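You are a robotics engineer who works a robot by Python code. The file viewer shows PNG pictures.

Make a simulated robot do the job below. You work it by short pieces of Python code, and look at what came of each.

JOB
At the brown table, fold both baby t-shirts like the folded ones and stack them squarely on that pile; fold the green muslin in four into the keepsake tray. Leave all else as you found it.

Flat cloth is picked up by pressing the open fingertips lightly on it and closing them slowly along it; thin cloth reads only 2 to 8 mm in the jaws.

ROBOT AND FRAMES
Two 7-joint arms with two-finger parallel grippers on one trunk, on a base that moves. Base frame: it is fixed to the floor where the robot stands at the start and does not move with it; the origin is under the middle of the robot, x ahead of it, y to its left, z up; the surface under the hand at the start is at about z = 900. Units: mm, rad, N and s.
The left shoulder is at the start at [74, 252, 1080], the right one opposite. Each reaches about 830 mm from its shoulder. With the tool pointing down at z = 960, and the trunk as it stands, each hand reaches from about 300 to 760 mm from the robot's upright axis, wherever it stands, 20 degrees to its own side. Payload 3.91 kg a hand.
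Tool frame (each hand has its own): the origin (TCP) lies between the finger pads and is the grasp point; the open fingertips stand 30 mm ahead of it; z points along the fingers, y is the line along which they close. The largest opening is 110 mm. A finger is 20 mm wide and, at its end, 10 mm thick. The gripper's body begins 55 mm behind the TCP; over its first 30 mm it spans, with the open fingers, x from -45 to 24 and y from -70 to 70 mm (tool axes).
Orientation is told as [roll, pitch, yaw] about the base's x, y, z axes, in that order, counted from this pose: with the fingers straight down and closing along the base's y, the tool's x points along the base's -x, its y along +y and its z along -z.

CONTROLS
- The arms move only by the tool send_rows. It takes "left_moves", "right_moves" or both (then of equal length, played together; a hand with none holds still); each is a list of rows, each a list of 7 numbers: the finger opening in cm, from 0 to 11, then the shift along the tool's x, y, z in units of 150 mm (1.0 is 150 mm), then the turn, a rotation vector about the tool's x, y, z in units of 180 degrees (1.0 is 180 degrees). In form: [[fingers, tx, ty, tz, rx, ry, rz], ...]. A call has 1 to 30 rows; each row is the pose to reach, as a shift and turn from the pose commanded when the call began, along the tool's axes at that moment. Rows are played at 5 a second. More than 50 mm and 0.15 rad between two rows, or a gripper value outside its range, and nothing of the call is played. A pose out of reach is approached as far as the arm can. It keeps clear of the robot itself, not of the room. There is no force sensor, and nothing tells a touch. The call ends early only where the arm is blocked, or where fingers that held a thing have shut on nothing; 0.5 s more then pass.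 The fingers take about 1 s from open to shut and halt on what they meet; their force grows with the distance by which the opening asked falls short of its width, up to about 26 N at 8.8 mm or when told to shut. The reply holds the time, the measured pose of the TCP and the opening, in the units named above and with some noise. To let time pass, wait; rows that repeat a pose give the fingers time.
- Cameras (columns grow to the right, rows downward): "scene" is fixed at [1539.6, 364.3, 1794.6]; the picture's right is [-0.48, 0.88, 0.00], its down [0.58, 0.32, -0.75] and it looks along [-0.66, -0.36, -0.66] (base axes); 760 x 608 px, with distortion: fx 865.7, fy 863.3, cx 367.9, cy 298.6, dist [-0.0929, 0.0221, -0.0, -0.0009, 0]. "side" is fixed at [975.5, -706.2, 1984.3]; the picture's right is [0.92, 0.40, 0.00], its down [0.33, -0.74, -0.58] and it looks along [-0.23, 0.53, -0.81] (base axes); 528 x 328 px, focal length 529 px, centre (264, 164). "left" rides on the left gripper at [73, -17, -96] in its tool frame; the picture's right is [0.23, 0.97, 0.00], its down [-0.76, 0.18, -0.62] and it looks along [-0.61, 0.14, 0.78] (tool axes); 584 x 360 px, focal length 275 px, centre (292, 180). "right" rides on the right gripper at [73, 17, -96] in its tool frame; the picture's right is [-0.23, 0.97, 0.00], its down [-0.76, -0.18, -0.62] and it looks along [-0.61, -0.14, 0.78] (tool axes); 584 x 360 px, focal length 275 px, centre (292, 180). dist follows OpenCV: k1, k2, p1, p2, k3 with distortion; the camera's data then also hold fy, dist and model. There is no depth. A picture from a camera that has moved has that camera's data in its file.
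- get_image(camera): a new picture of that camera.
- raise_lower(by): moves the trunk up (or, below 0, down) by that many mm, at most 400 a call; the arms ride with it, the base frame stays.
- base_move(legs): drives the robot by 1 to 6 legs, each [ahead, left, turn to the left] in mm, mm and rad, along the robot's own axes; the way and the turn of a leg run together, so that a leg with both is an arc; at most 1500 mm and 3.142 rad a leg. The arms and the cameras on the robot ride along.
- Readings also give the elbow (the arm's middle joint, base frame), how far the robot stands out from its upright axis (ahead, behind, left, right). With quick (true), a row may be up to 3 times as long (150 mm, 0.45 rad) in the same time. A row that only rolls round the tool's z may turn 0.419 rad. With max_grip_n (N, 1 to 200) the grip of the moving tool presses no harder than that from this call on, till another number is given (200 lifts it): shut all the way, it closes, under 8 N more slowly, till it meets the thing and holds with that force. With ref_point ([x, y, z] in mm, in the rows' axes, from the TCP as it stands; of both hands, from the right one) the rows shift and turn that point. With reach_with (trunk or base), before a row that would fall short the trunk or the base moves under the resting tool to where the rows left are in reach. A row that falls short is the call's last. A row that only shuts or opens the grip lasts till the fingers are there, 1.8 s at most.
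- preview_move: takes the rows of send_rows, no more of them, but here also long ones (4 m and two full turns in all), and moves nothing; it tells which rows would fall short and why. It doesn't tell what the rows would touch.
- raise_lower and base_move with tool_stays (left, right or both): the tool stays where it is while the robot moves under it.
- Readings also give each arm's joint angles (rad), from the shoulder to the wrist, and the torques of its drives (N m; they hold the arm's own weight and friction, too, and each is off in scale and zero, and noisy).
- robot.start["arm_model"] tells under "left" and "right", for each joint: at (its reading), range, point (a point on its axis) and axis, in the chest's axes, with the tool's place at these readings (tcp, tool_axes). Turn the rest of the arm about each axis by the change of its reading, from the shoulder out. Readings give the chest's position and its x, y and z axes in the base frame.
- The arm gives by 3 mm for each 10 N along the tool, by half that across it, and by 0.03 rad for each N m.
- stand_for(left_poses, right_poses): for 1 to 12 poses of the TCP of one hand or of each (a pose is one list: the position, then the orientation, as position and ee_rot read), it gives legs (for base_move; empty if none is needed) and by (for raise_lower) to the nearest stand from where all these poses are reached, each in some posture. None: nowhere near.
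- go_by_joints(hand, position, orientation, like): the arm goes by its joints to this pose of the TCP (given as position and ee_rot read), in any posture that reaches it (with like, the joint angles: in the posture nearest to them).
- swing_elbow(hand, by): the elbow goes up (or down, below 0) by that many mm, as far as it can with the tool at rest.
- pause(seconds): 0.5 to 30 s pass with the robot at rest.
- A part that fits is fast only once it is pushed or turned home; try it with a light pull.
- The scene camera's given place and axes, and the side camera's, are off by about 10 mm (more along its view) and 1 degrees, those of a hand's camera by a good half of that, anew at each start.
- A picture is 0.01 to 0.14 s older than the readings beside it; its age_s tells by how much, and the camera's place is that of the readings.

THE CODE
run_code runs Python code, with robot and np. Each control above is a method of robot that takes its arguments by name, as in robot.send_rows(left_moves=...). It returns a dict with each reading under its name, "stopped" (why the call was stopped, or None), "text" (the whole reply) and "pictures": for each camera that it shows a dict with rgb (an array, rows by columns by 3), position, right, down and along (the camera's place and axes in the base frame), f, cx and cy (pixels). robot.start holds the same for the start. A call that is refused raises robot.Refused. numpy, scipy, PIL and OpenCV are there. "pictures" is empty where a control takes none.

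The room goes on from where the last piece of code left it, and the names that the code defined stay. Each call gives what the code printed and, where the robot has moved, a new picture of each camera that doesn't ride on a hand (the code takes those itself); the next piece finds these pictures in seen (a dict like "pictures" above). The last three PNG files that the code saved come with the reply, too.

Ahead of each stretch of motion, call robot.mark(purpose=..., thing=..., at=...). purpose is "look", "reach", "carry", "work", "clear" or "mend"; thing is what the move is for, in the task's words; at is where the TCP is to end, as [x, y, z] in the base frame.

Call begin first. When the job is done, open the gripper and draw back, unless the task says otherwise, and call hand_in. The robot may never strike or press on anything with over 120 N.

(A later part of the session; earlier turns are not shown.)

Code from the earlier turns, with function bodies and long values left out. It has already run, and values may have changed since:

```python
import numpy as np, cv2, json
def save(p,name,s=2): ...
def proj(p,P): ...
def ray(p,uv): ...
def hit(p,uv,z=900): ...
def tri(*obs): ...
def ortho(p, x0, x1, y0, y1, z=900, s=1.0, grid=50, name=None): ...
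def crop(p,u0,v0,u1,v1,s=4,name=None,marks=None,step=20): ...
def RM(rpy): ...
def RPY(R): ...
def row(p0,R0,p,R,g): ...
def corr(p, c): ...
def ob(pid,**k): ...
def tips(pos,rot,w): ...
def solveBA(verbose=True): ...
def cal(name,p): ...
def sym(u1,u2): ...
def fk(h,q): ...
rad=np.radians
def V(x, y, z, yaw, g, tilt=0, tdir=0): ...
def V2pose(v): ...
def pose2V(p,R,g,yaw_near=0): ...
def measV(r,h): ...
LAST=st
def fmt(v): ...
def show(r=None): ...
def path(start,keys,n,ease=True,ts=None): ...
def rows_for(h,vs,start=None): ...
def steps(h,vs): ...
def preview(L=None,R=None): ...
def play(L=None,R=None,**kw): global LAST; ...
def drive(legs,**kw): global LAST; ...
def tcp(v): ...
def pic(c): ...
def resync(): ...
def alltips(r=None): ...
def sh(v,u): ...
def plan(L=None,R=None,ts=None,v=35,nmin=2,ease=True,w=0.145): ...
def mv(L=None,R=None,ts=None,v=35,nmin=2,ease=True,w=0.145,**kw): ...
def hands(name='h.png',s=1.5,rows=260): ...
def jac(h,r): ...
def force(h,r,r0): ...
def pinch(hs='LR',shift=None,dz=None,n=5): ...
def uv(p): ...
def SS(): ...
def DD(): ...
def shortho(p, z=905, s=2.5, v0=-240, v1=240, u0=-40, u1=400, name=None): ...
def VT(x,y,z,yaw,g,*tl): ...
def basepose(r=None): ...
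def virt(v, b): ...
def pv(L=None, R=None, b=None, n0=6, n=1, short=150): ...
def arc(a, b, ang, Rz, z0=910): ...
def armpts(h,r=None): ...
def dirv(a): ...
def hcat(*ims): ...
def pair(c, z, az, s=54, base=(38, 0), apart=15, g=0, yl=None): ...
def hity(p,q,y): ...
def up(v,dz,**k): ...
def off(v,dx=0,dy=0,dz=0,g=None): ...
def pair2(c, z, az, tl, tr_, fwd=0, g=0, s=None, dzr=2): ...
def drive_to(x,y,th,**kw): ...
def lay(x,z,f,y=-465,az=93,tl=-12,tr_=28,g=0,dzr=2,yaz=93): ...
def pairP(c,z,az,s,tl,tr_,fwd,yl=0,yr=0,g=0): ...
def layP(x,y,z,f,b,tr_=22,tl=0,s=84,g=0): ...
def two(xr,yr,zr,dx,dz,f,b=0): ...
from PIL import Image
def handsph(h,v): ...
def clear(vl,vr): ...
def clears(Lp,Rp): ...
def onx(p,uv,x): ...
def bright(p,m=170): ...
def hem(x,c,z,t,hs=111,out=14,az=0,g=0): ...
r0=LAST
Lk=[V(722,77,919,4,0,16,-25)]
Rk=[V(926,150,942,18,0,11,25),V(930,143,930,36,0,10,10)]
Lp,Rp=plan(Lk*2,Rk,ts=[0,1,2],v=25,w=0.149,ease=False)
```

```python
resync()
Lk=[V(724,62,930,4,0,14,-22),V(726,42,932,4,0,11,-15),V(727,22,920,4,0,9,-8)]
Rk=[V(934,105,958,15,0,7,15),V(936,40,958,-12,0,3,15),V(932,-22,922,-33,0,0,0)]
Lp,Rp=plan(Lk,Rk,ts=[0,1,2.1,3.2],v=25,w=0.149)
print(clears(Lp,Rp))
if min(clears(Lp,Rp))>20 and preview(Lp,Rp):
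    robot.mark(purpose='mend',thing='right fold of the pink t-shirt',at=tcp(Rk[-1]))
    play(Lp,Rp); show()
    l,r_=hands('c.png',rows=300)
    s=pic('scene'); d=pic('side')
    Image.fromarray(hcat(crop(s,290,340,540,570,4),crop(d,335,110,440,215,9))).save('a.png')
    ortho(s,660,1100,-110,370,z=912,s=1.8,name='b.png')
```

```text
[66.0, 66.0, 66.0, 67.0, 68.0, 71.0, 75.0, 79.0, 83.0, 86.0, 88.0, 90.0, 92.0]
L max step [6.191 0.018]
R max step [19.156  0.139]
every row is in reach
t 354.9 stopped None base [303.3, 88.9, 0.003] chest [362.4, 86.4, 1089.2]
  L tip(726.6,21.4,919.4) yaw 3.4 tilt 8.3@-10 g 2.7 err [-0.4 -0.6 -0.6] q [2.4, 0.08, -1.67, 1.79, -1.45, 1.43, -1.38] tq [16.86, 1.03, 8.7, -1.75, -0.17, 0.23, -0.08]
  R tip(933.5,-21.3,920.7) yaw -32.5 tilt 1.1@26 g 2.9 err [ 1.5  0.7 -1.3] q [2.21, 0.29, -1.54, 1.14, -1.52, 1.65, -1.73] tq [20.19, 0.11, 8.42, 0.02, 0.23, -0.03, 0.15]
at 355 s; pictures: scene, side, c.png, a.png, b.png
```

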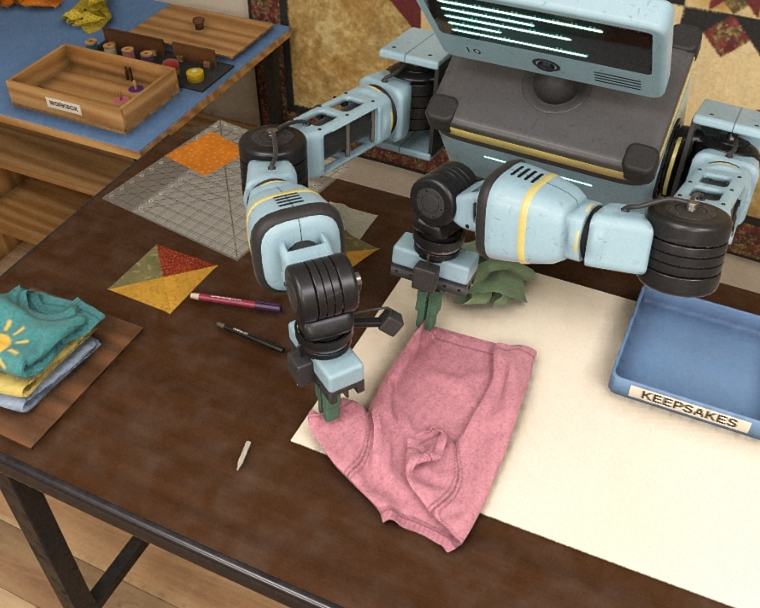

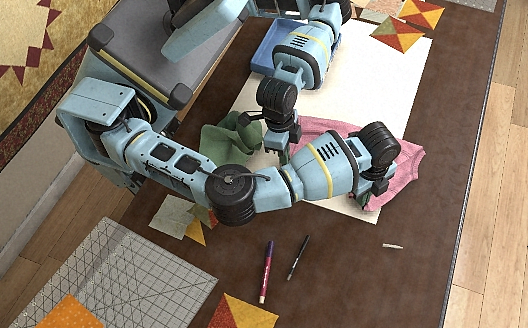

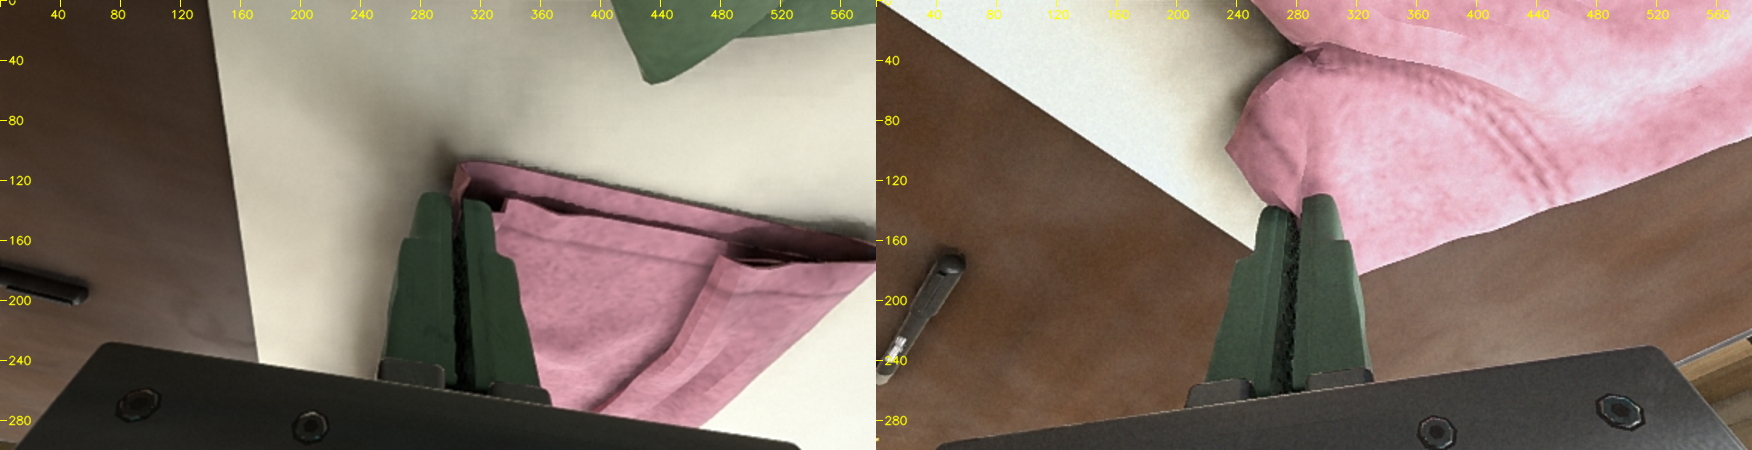

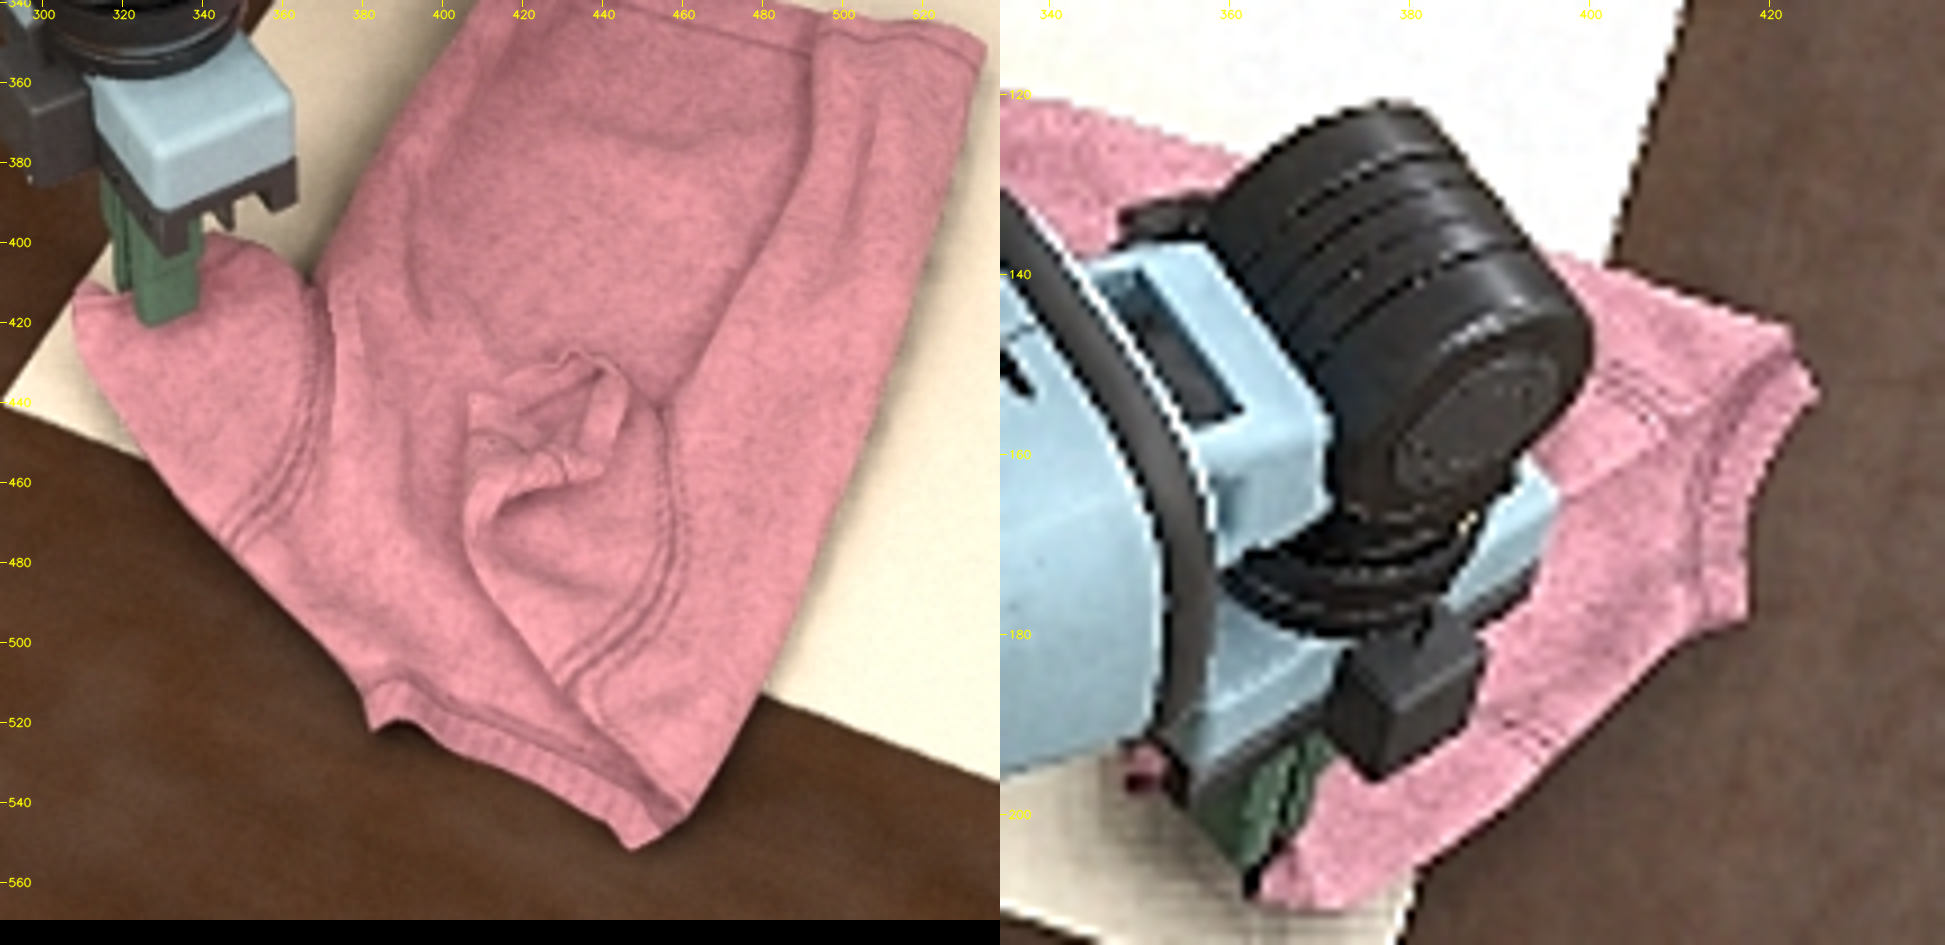

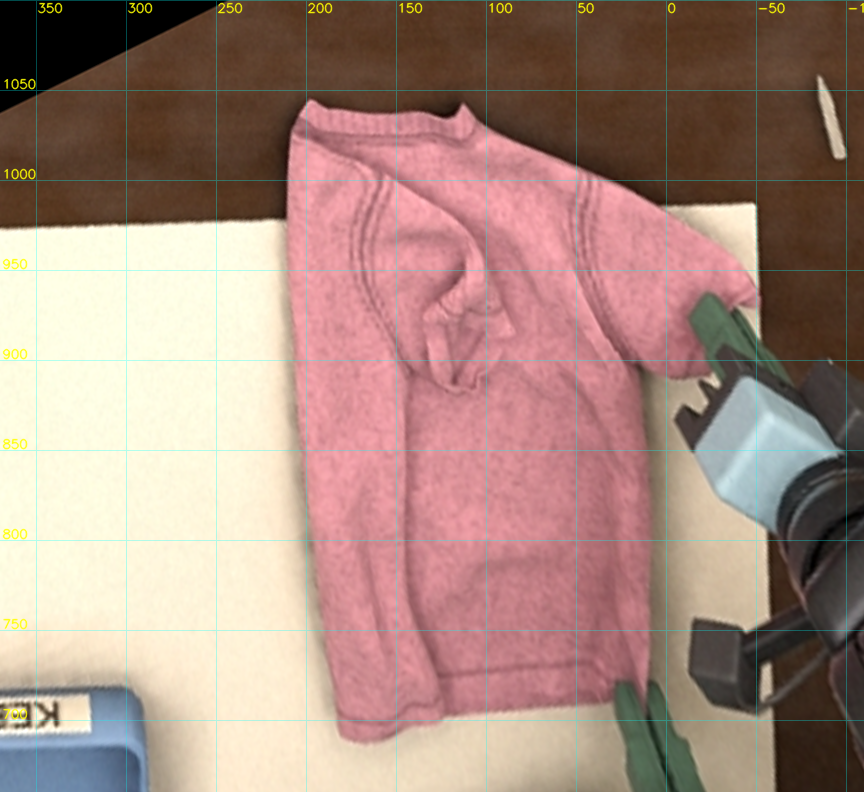

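```python
resync()
Lk=[V(727,26,926,4,0,9,-10),V(726,42,935,4,0,12,-20),V(724,60,932,4,0,14,-25),V(722,72,921,4,0,16,-27)]
Rk=[V(937,-8,945,-26,0,1,15),V(942,42,960,-8,0,4,15),V(940,96,957,12,0,8,12),V(934,140,938,30,0,10,10)]
Lp,Rp=plan(Lk,Rk,ts=[0,0.8,2,3.2,4.3],v=22,w=0.149)
print(clears(Lp,Rp))
if min(clears(Lp,Rp))>20 and preview(Lp,Rp):
    robot.mark(purpose='work',thing='fold in the right side of the pink t-shirt',at=tcp(Rk[-1]))
    play(Lp,Rp); show()
    l,r_=hands('c.png',rows=300)
    s=pic('scene'); d=pic('side')
    Image.fromarray(hcat(crop(s,340,400,520,570,5.3),crop(d,345,110,440,200,10))).save('a.png')
    Image.fromarray(hcat(ortho(s,660,1100,-10,300,z=912,s=1.8),ortho(d,660,1100,-10,300,z=912,s=1.8))).save('b.png')
```

```text
[93.0, 91.0, 88.0, 86.0, 83.0, 79.0, 74.0, 70.0, 68.0, 68.0, 68.0, 68.0]
L max step [7.805 0.028]
R max step [20.655  0.132]
every row is in reach
t 357.9 stopped None base [303.3, 88.9, 0.003] chest [362.3, 86.3, 1089.8]
  L tip(722.2,72.2,921.1) yaw 3.7 tilt 15.7@-28 g 2.7 err [0.2 0.2 0.1] q [2.42, 0.29, -1.68, 2.07, -1.59, 1.34, -1.28] tq [16.84, -0.16, 8.3, -1.54, -0.32, 0.2, 0.01]
  R tip(932.4,140.4,939.2) yaw 30.3 tilt 11.1@13 g 2.9 err [-1.6  0.4  1.2] q [2.24, -0.06, -1.53, 0.95, -1.62, 1.53, -2.65] tq [19.61, 1.32, 7.85, -0.83, 0.11, -0.07, -0.03]
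at 358 s; pictures: scene, side, c.png, a.png, b.png
```

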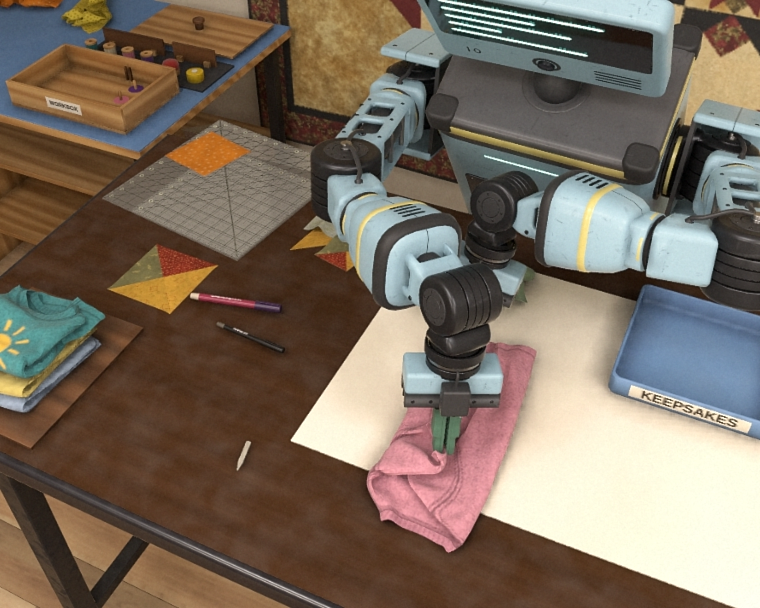

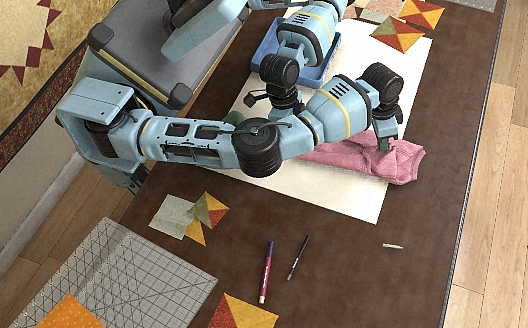

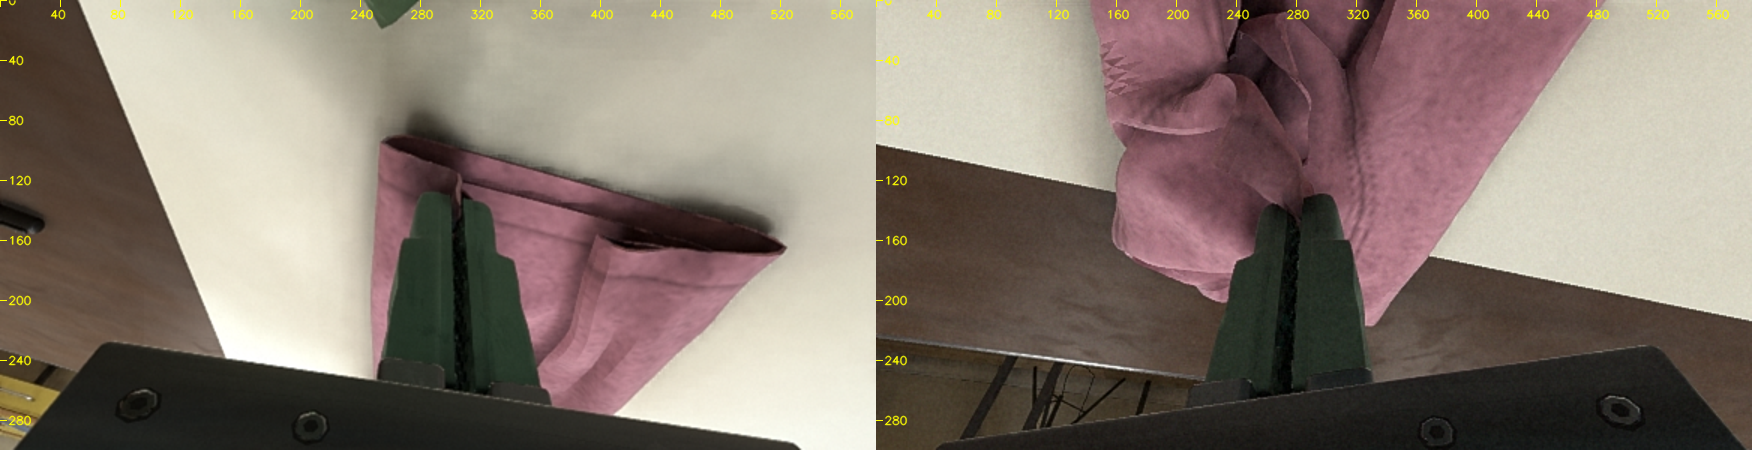

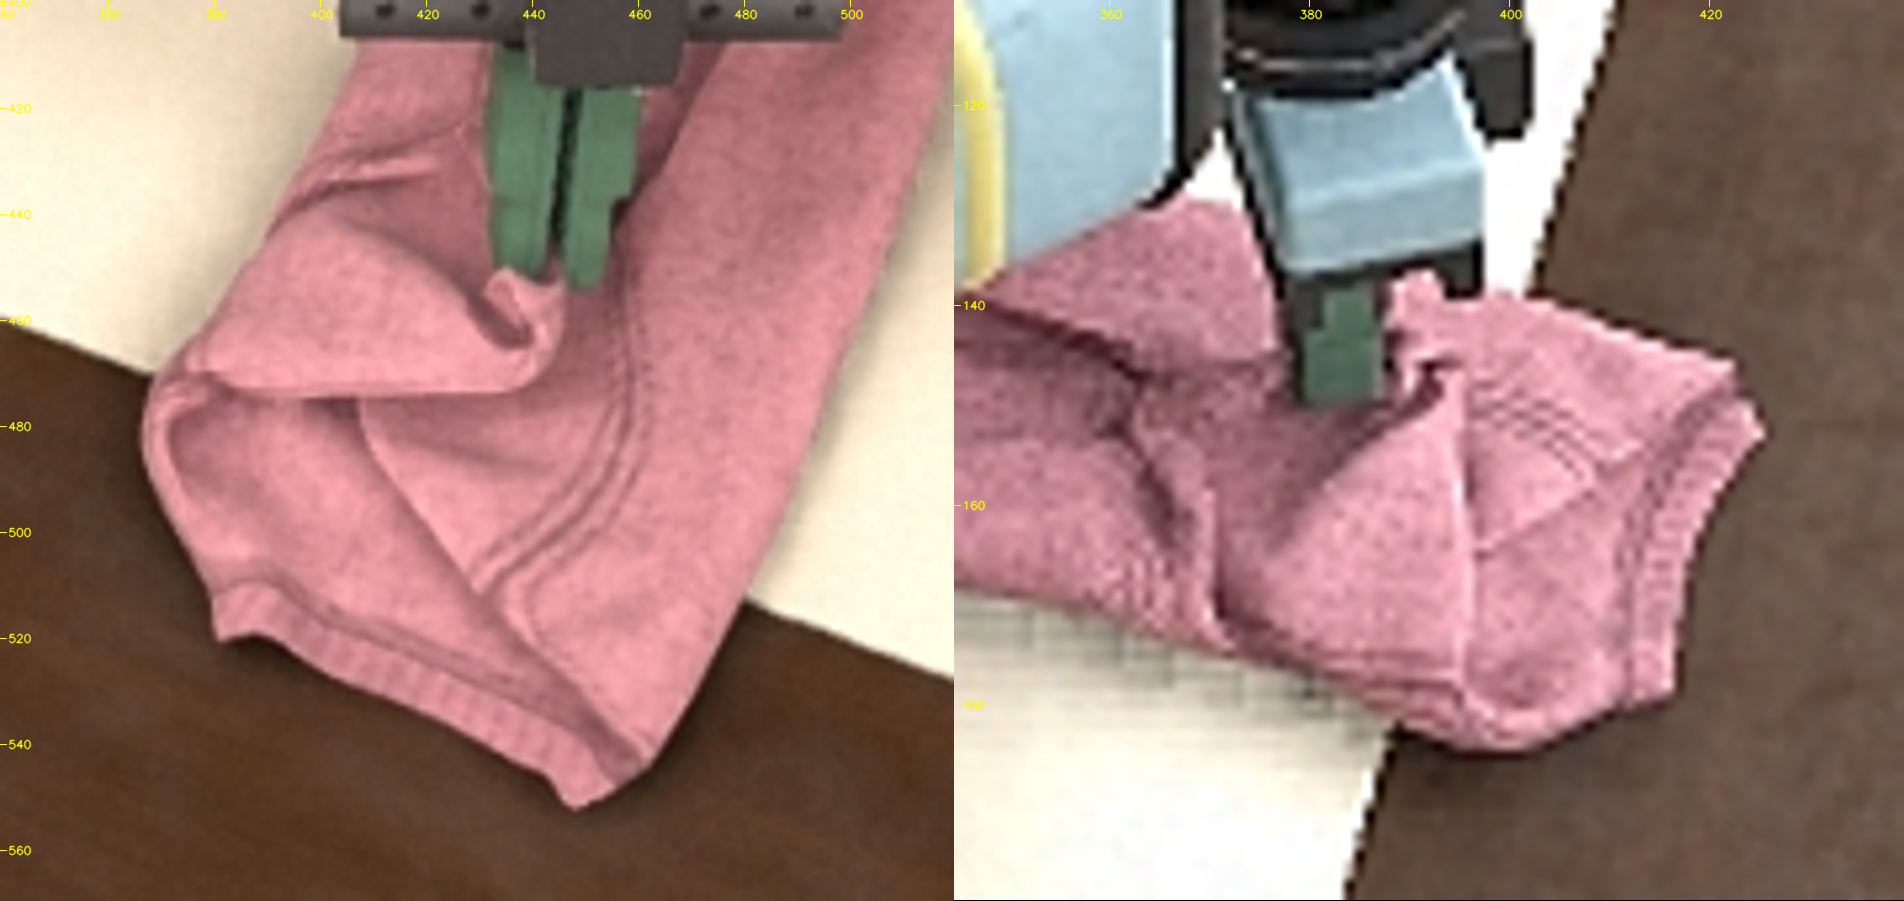

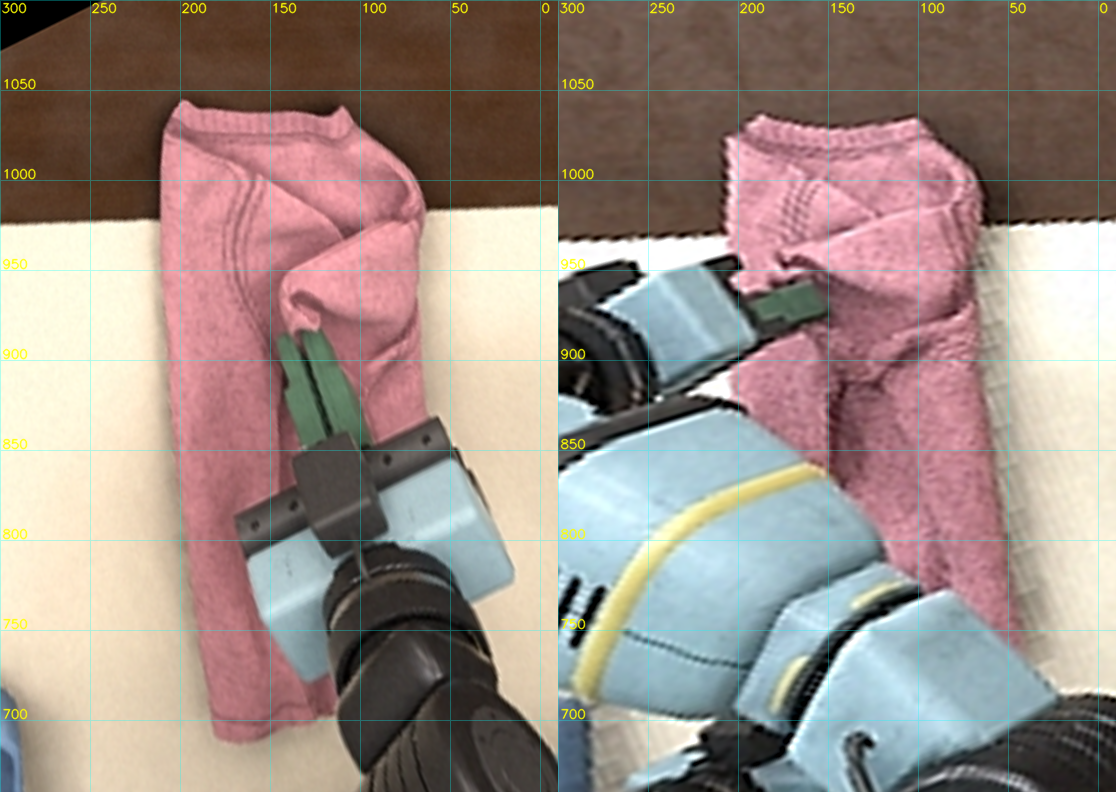

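```python
resync()
Lk=[V(722,72,917,4,0,14,-25),V(722,73,917,4,18,12,-20),V(720,100,918,4,18,11,-20),V(716,135,955,20,24,14,-45),V(708,180,975,58,30,22,-72),V(702,168,950,94,34,28,-86)]
Rk=[V(932,142,930,30,0,10,10),V(932,143,929,30,22,12,20),V(926,192,929,28,22,19,38),V(915,160,985,10,26,18,45),V(830,30,1010,-40,30,22,70),V(718,58,952,-86,34,28,94)]
Lp,Rp=plan(Lk,Rk,ts=[0,1.2,3.6,7,10.5,16.5,22.5],v=36,ease=False,w=0.149)
print(len(Lp),clears(Lp,Rp))
print(preview(Lp,Rp))
```

```text
25 [63.0, 61.0, 58.0, 55.0, 51.0, 47.0, 43.0, 39.0, 39.0, 37.0, 27.0, 19.0, 17.0, 29.0, 51.0, 72.0, 94.0, 96.0, 89.0, 81.0, 74.0, 68.0, 60.0, 51.0, 40.0]
L max step [16.142  0.113]
R max step [30.639  0.149]
every row is in reach
True
at 358 s; pictures: scene, side
```

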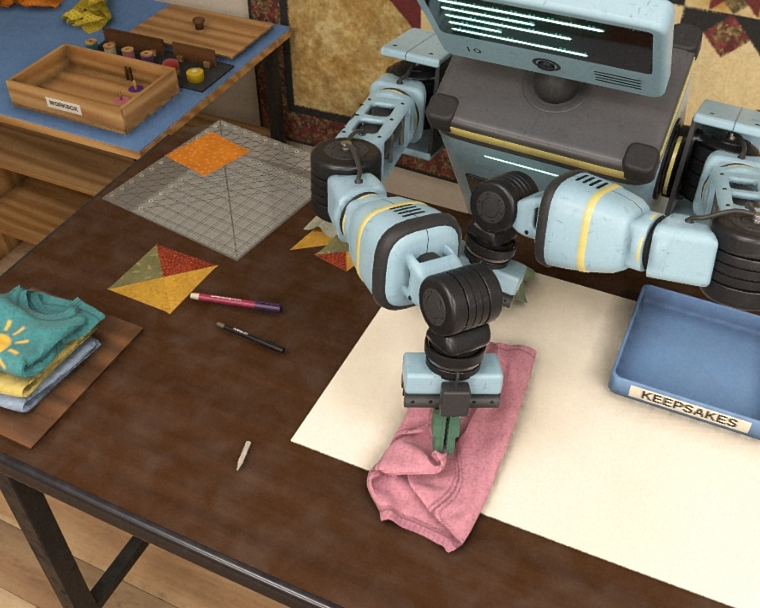

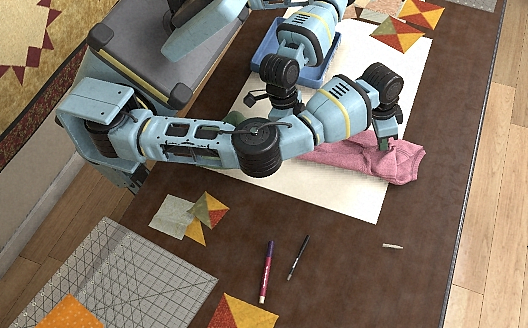

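```python
Lk=[V(722,72,917,4,0,14,-25),V(722,73,917,4,18,13,-15),V(720,100,918,4,18,14,-15),V(705,150,955,20,24,19,-40),V(703,180,975,58,30,24,-70),V(702,168,950,94,34,28,-86)]
Rk[3]=V(925,150,985,10,26,16,45)
Lp,Rp=plan(Lk,Rk,ts=[0,1.2,3.6,7,10.5,16.5,22.5],v=36,ease=False,w=0.149)
print(len(Lp),min(clears(Lp,Rp)))
if min(clears(Lp,Rp))>25 and preview(Lp,Rp):
    robot.mark(purpose='clear',thing='right side of the pink t-shirt',at=tcp(Rk[3]))
    play(Lp[:11],Rp[:11])
    robot.mark(purpose='reach',thing='hem of the pink t-shirt',at=tcp(Rk[-1]))
    play(Lp[11:],Rp[11:]); show()
    l,r_=hands('c.png',rows=300)
    s=pic('scene'); d=pic('side')
    Image.fromarray(hcat(crop(s,340,310,560,570,3.6),crop(d,280,100,440,200,7))).save('a.png')
    Image.fromarray(hcat(ortho(s,660,1100,-10,300,z=912,s=1.8),ortho(l,660,820,80,220,z=908,s=4,grid=20),ortho(r_,660,820,10,150,z=908,s=4,grid=20))).save('b.png')
```

```text
26 40.0
L max step [20.247  0.112]
R max step [28.967  0.144]
every row is in reach
t 364.1 stopped None base [303.3, 88.9, 0.003] chest [362.4, 86.7, 1089.5]
  L tip(702.6,168.0,950.1) yaw 94.0 tilt 28.2@-88 g 34.2 err [0.6 0.  0.1] q [2.36, 0.85, -1.62, 2.25, -1.29, 1.09, -0.13] tq [14.98, -1.08, 8.28, -1.0, -0.06, -0.36, -0.16]
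  R tip(718.1,56.2,948.1) yaw -85.2 tilt 28.3@93 g 33.7 err [ 0.1 -1.8 -3.9] q [2.14, 0.66, -1.39, 2.11, -1.38, 1.24, -0.2] tq [14.49, 0.41, 8.84, -0.77, 0.27, -0.41, 0.03]
at 364 s; pictures: scene, side, c.png, a.png, b.png
```

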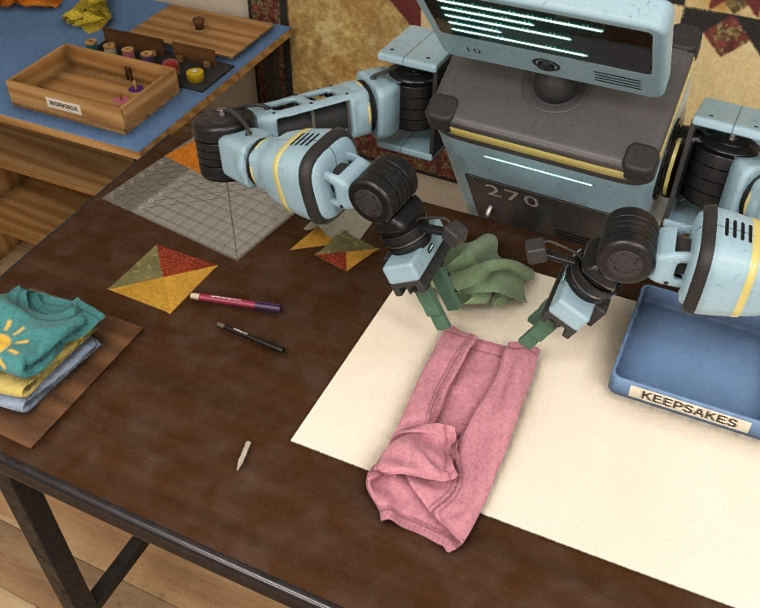

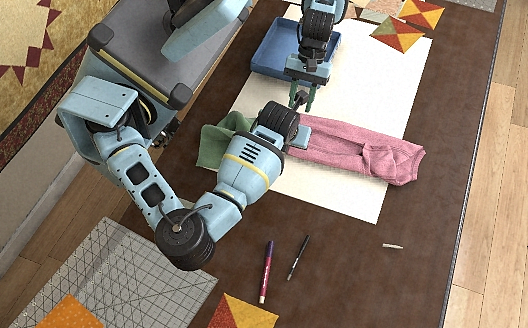

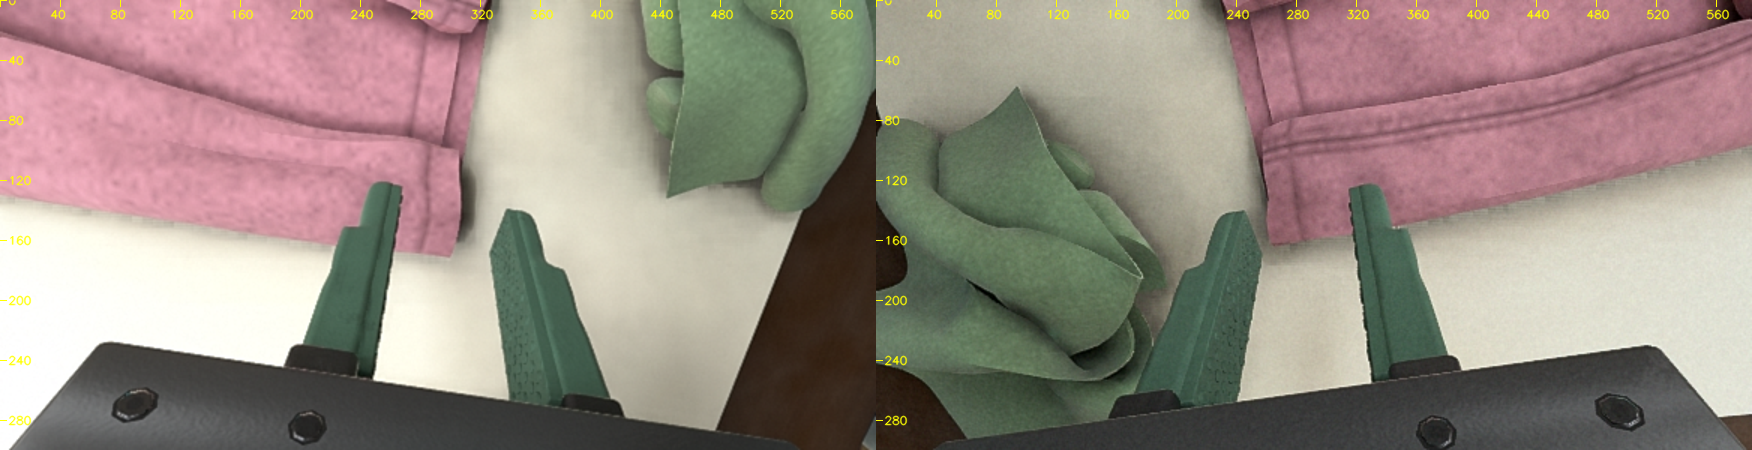

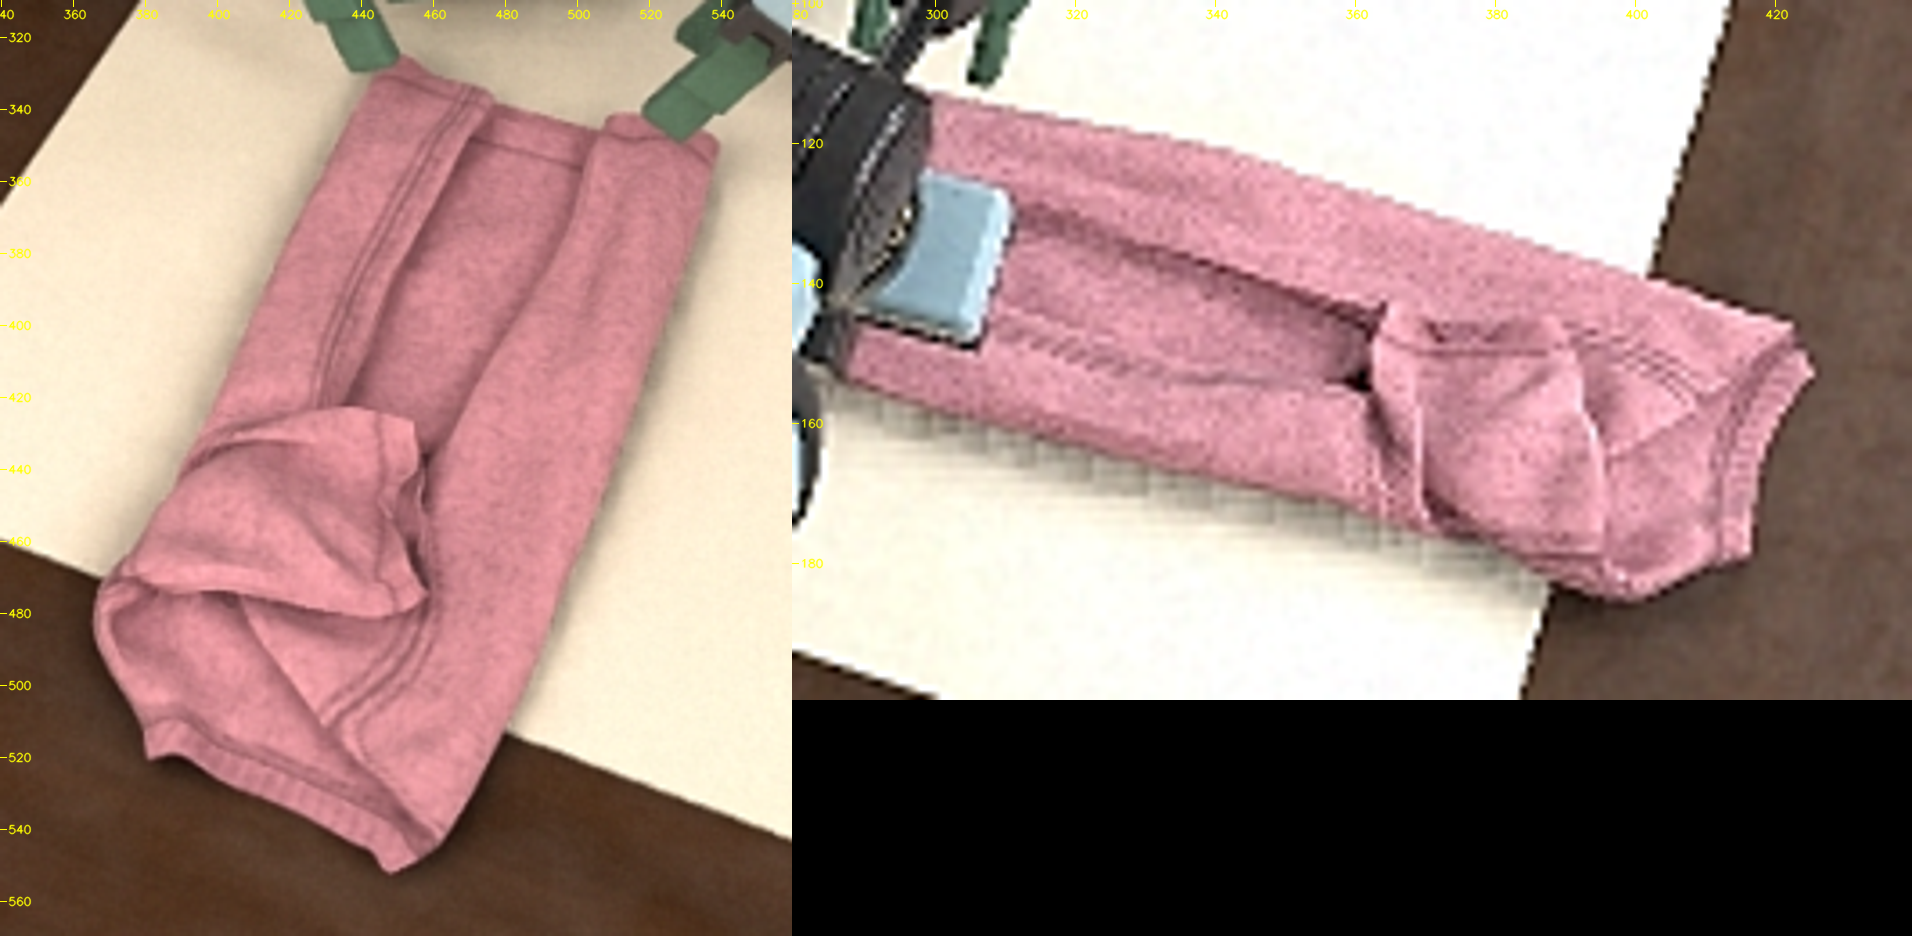

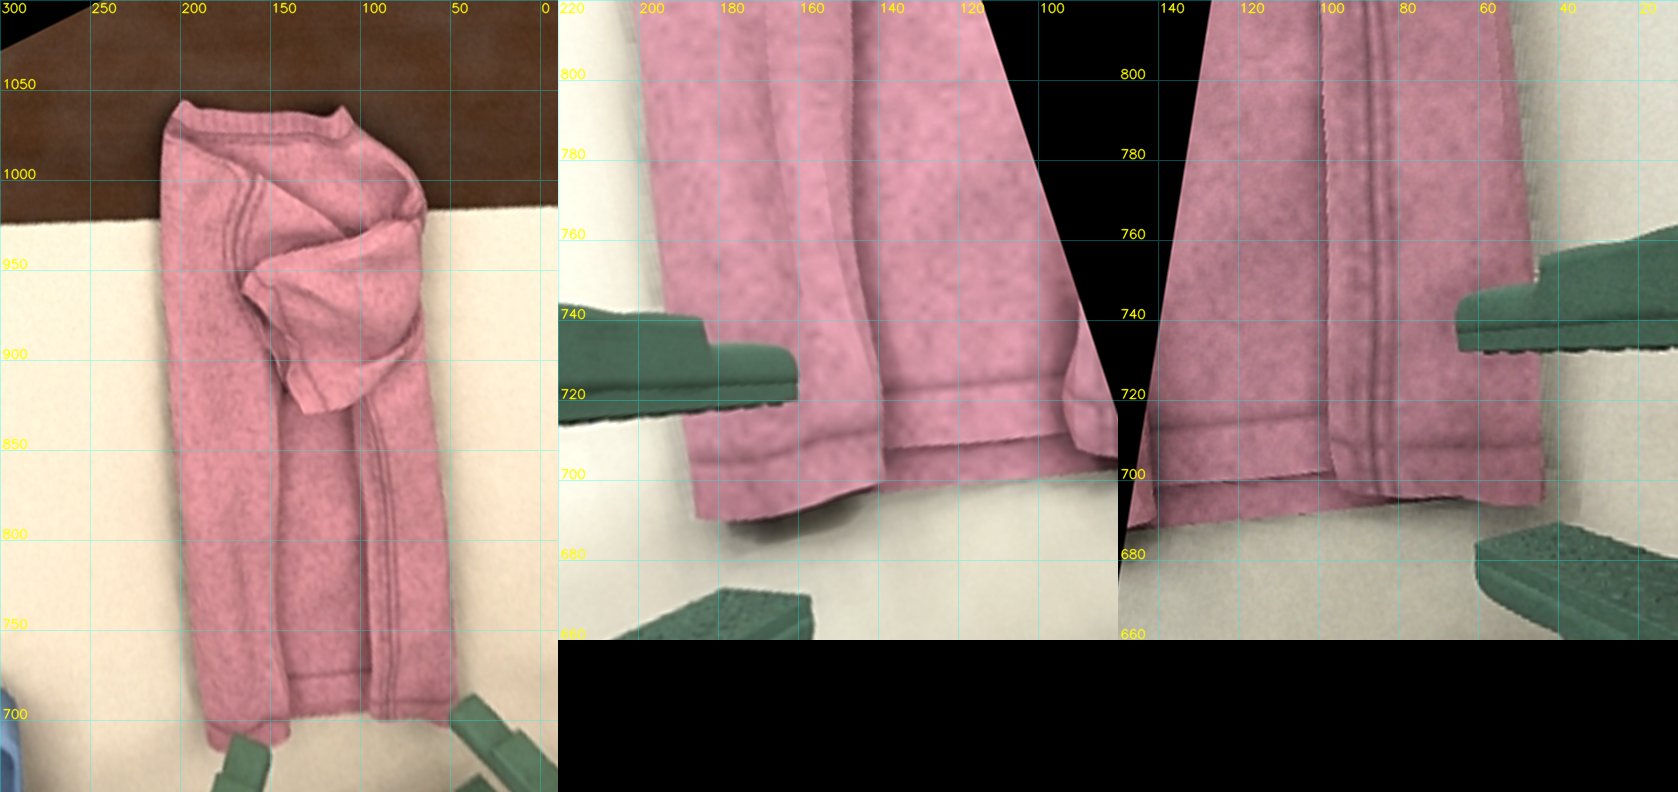

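```python
resync(); r0=LAST
Lk=[VT(701,164,908.5,95,36,(30,-85),(5,5))]; Rk=[VT(707,66,906,-86,36,(30,94),(5,4))]
Lp,Rp=plan(Lk,Rk,v=16)
print(clears(Lp,Rp))
if min(clears(Lp,Rp))>20 and preview(Lp,Rp):
    robot.mark(purpose='reach',thing='hem of the pink t-shirt',at=tcp(Rk[-1]))
    play(Lp,Rp); show(); print(force('L',LAST,r0),force('R',LAST,r0))
    l1,r1=hands('b.png',rows=240)
```

```text
[42.0, 41.0, 40.0, 39.0]
L max step [12.643  0.029]
R max step [13.564  0.028]
every row is in reach
t 365.3 stopped None base [303.3, 88.9, 0.003] chest [362.2, 86.4, 1089.0]
  L tip(700.8,163.6,909.3) yaw 94.8 tilt 30.3@-77 g 34.3 err [-0.2 -0.4  0.8] q [2.31, 0.87, -1.71, 2.35, -1.55, 0.96, 0.0] tq [13.91, -2.39, 7.49, -0.21, -0.07, -0.13, -0.02]
  R tip(708.2,65.3,908.5) yaw -85.4 tilt 31.1@83 g 36.5 err [ 1.2 -0.7  2.5] q [2.06, 0.68, -1.44, 2.22, -1.6, 1.13, -0.1] tq [11.78, 0.12, 6.61, 1.12, 0.59, -0.18, -0.03]
[1.  2.9 3.2] [4.2 0.8 5.3]
at 365 s; pictures: scene, side, b.png
```

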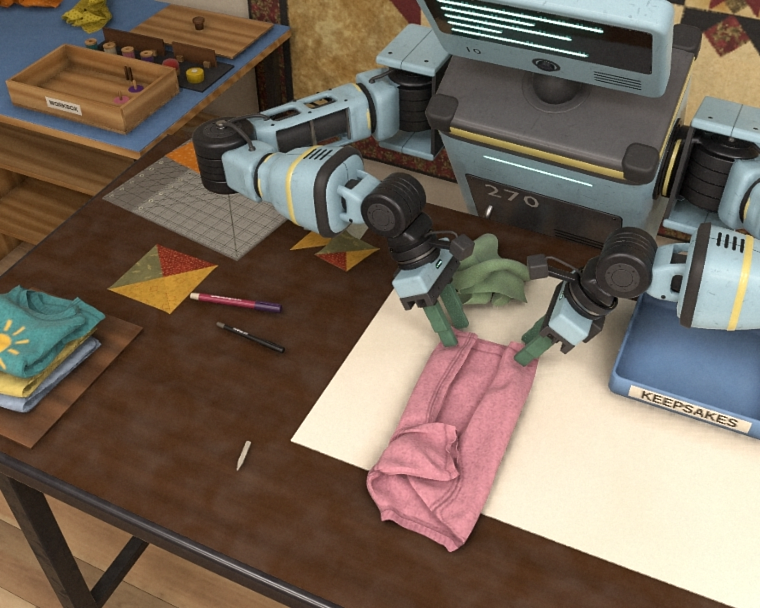

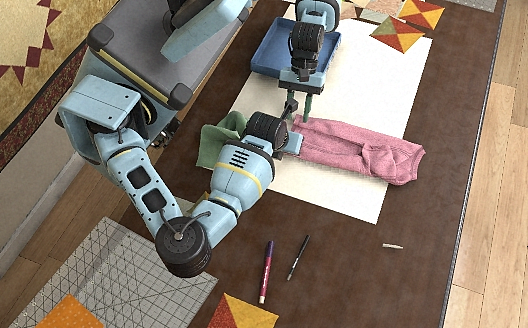

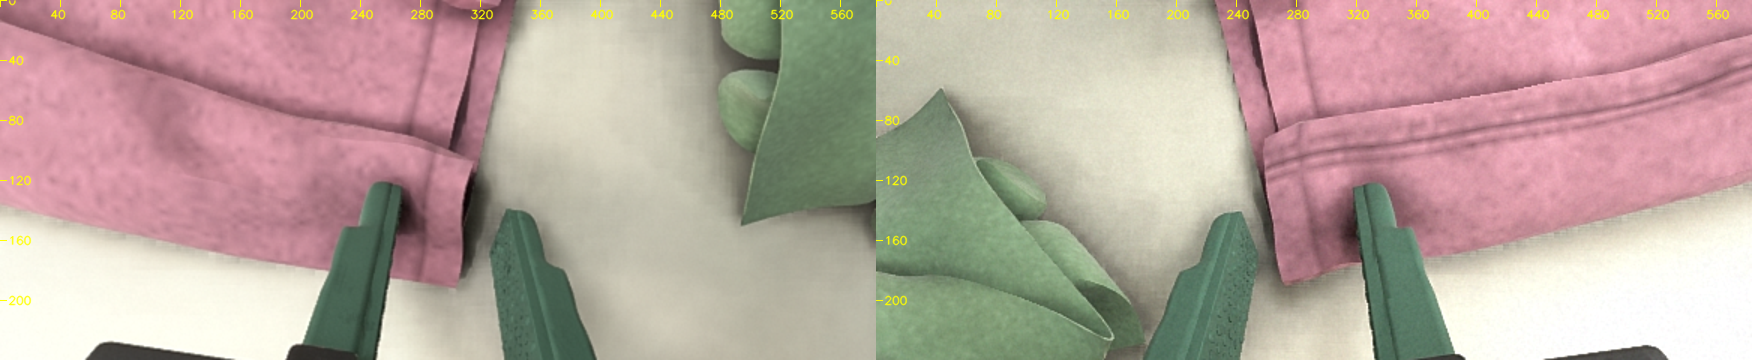

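```python
pinch('LR',shift={'L':10*dirv(5),'R':10*dirv(4)},dz={'L':-2.5,'R':-0.5}); show()
l,r_=hands('b.png',rows=240)
def hf(x,z,f,g=0,lean=30,hs=49):
    c=115+(x-714)*np.tan(rad(4.5))
    return VT(x-3.5,c+hs,z+1.5,95,g,(lean,-85),(f,5)),VT(x+3.5,c-hs,z-1,-86,g,(lean,94),(f,4))
K=[hf(714,935,8),hf(714,965,12),hf(737,1010,12),hf(792,1044,8),hf(860,1044,3),hf(918,1008,0),hf(950,955,-3)]
Lk=[k[0] for k in K];Rk=[k[1] for k in K]
Lp,Rp=plan(Lk,Rk,v=28)
print(len(Lp),clears(Lp,Rp)); print(preview(Lp,Rp))
```

```text
t 367.1 stopped None base [303.3, 88.9, 0.003] chest [361.3, 86.4, 1089.1]
  L tip(709.5,164.6,909.5) yaw 94.7 tilt 30.8@-77 g 5.0 err [-1.5 -0.3  3.5] q [2.3, 0.87, -1.7, 2.32, -1.54, 0.96, -0.03] tq [11.96, -1.35, 4.51, -0.99, -0.44, 0.63, -0.04]
  R tip(716.4,67.2,909.2) yaw -85.2 tilt 31.5@83 g 6.4 err [-0.6  0.5  3.7] q [2.05, 0.68, -1.44, 2.19, -1.59, 1.12, -0.13] tq [11.88, 0.41, 5.73, -0.67, -0.03, 0.23, 0.04]
19 [40.0, 40.0, 40.0, 39.0, 39.0, 39.0, 39.0, 40.0, 40.0, 40.0, 40.0, 39.0, 39.0, 39.0, 39.0, 39.0, 39.0, 39.0, 39.0]
L max step [26.682  0.041]
R max step [26.577  0.044]
every row is in reach
True
at 367 s; pictures: scene, side, b.png
```

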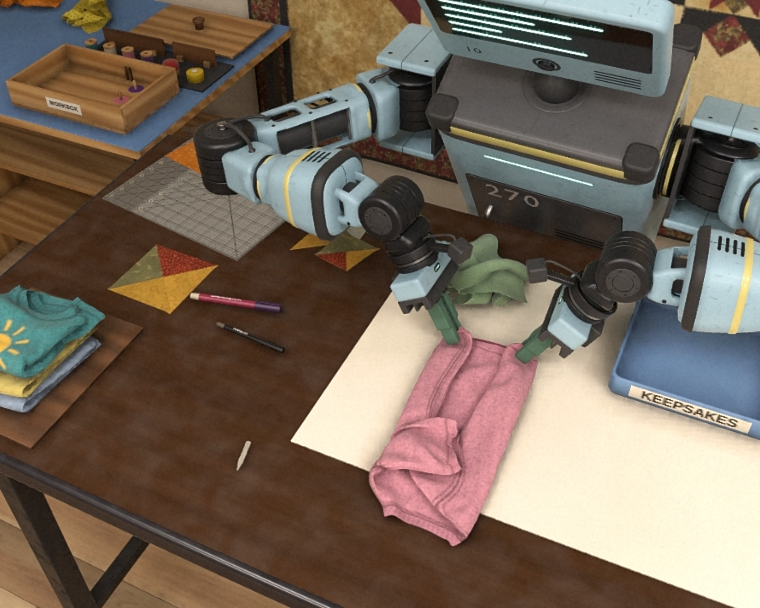

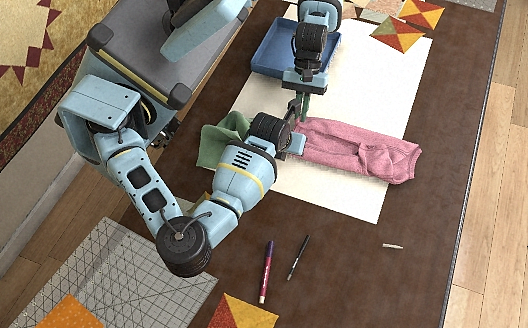

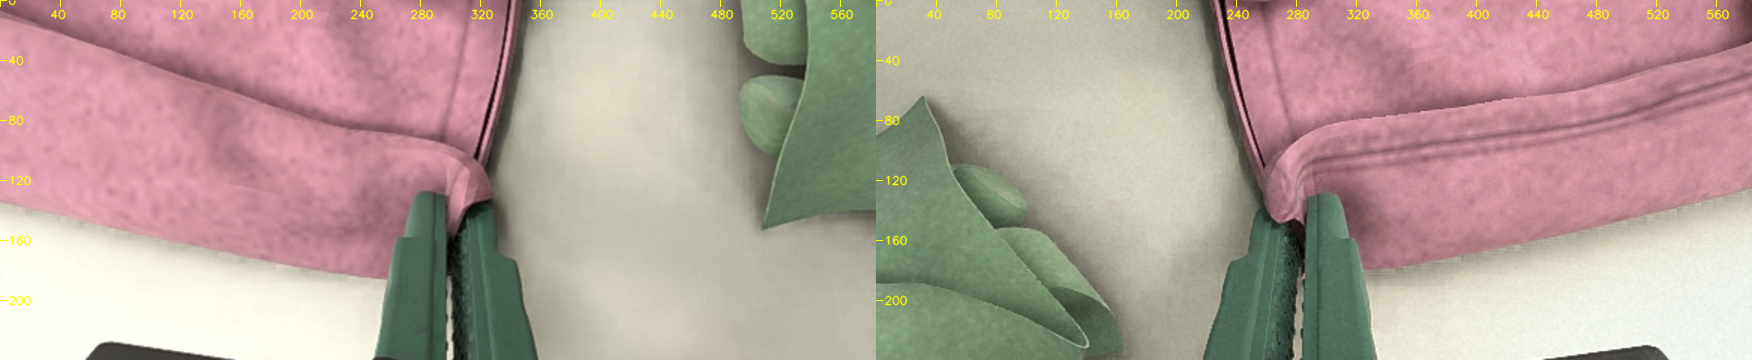

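```python
robot.mark(purpose='work',thing='fold the pink t-shirt in half',at=tcp(Rk[-1]))
play(Lp[:10],Rp[:10]); show()
l,r_=hands('c.png',rows=300)
s=pic('scene'); d=pic('side')
Image.fromarray(hcat(crop(s,340,240,580,570,3),crop(d,280,70,440,200,7))).save('a.png')
print(hit(s,(447,537),905))
```

```text
t 369.6 stopped None base [303.4, 88.9, 0.003] chest [362.4, 86.7, 1090.3]
  L tip(812.9,171.2,1043.9) yaw 94.7 tilt 30.6@-74 g 2.9 err [ 1.2 -0.7 -1.6] q [2.45, 0.74, -1.54, 1.84, -1.17, 1.22, -0.36] tq [17.94, -1.73, 8.35, -1.22, -0.19, -0.47, 0.0]
  R tip(817.8,74.0,1044.6) yaw -85.3 tilt 31.3@81 g 3.8 err [-1.9 -0.   1.6] q [2.26, 0.52, -1.3, 1.71, -1.3, 1.35, -0.4] tq [17.29, 1.22, 9.14, -0.93, 0.18, -0.62, 0.03]
[1022.2651646   188.08263409  905.        ]
at 370 s; pictures: scene, side, c.png, a.png
```

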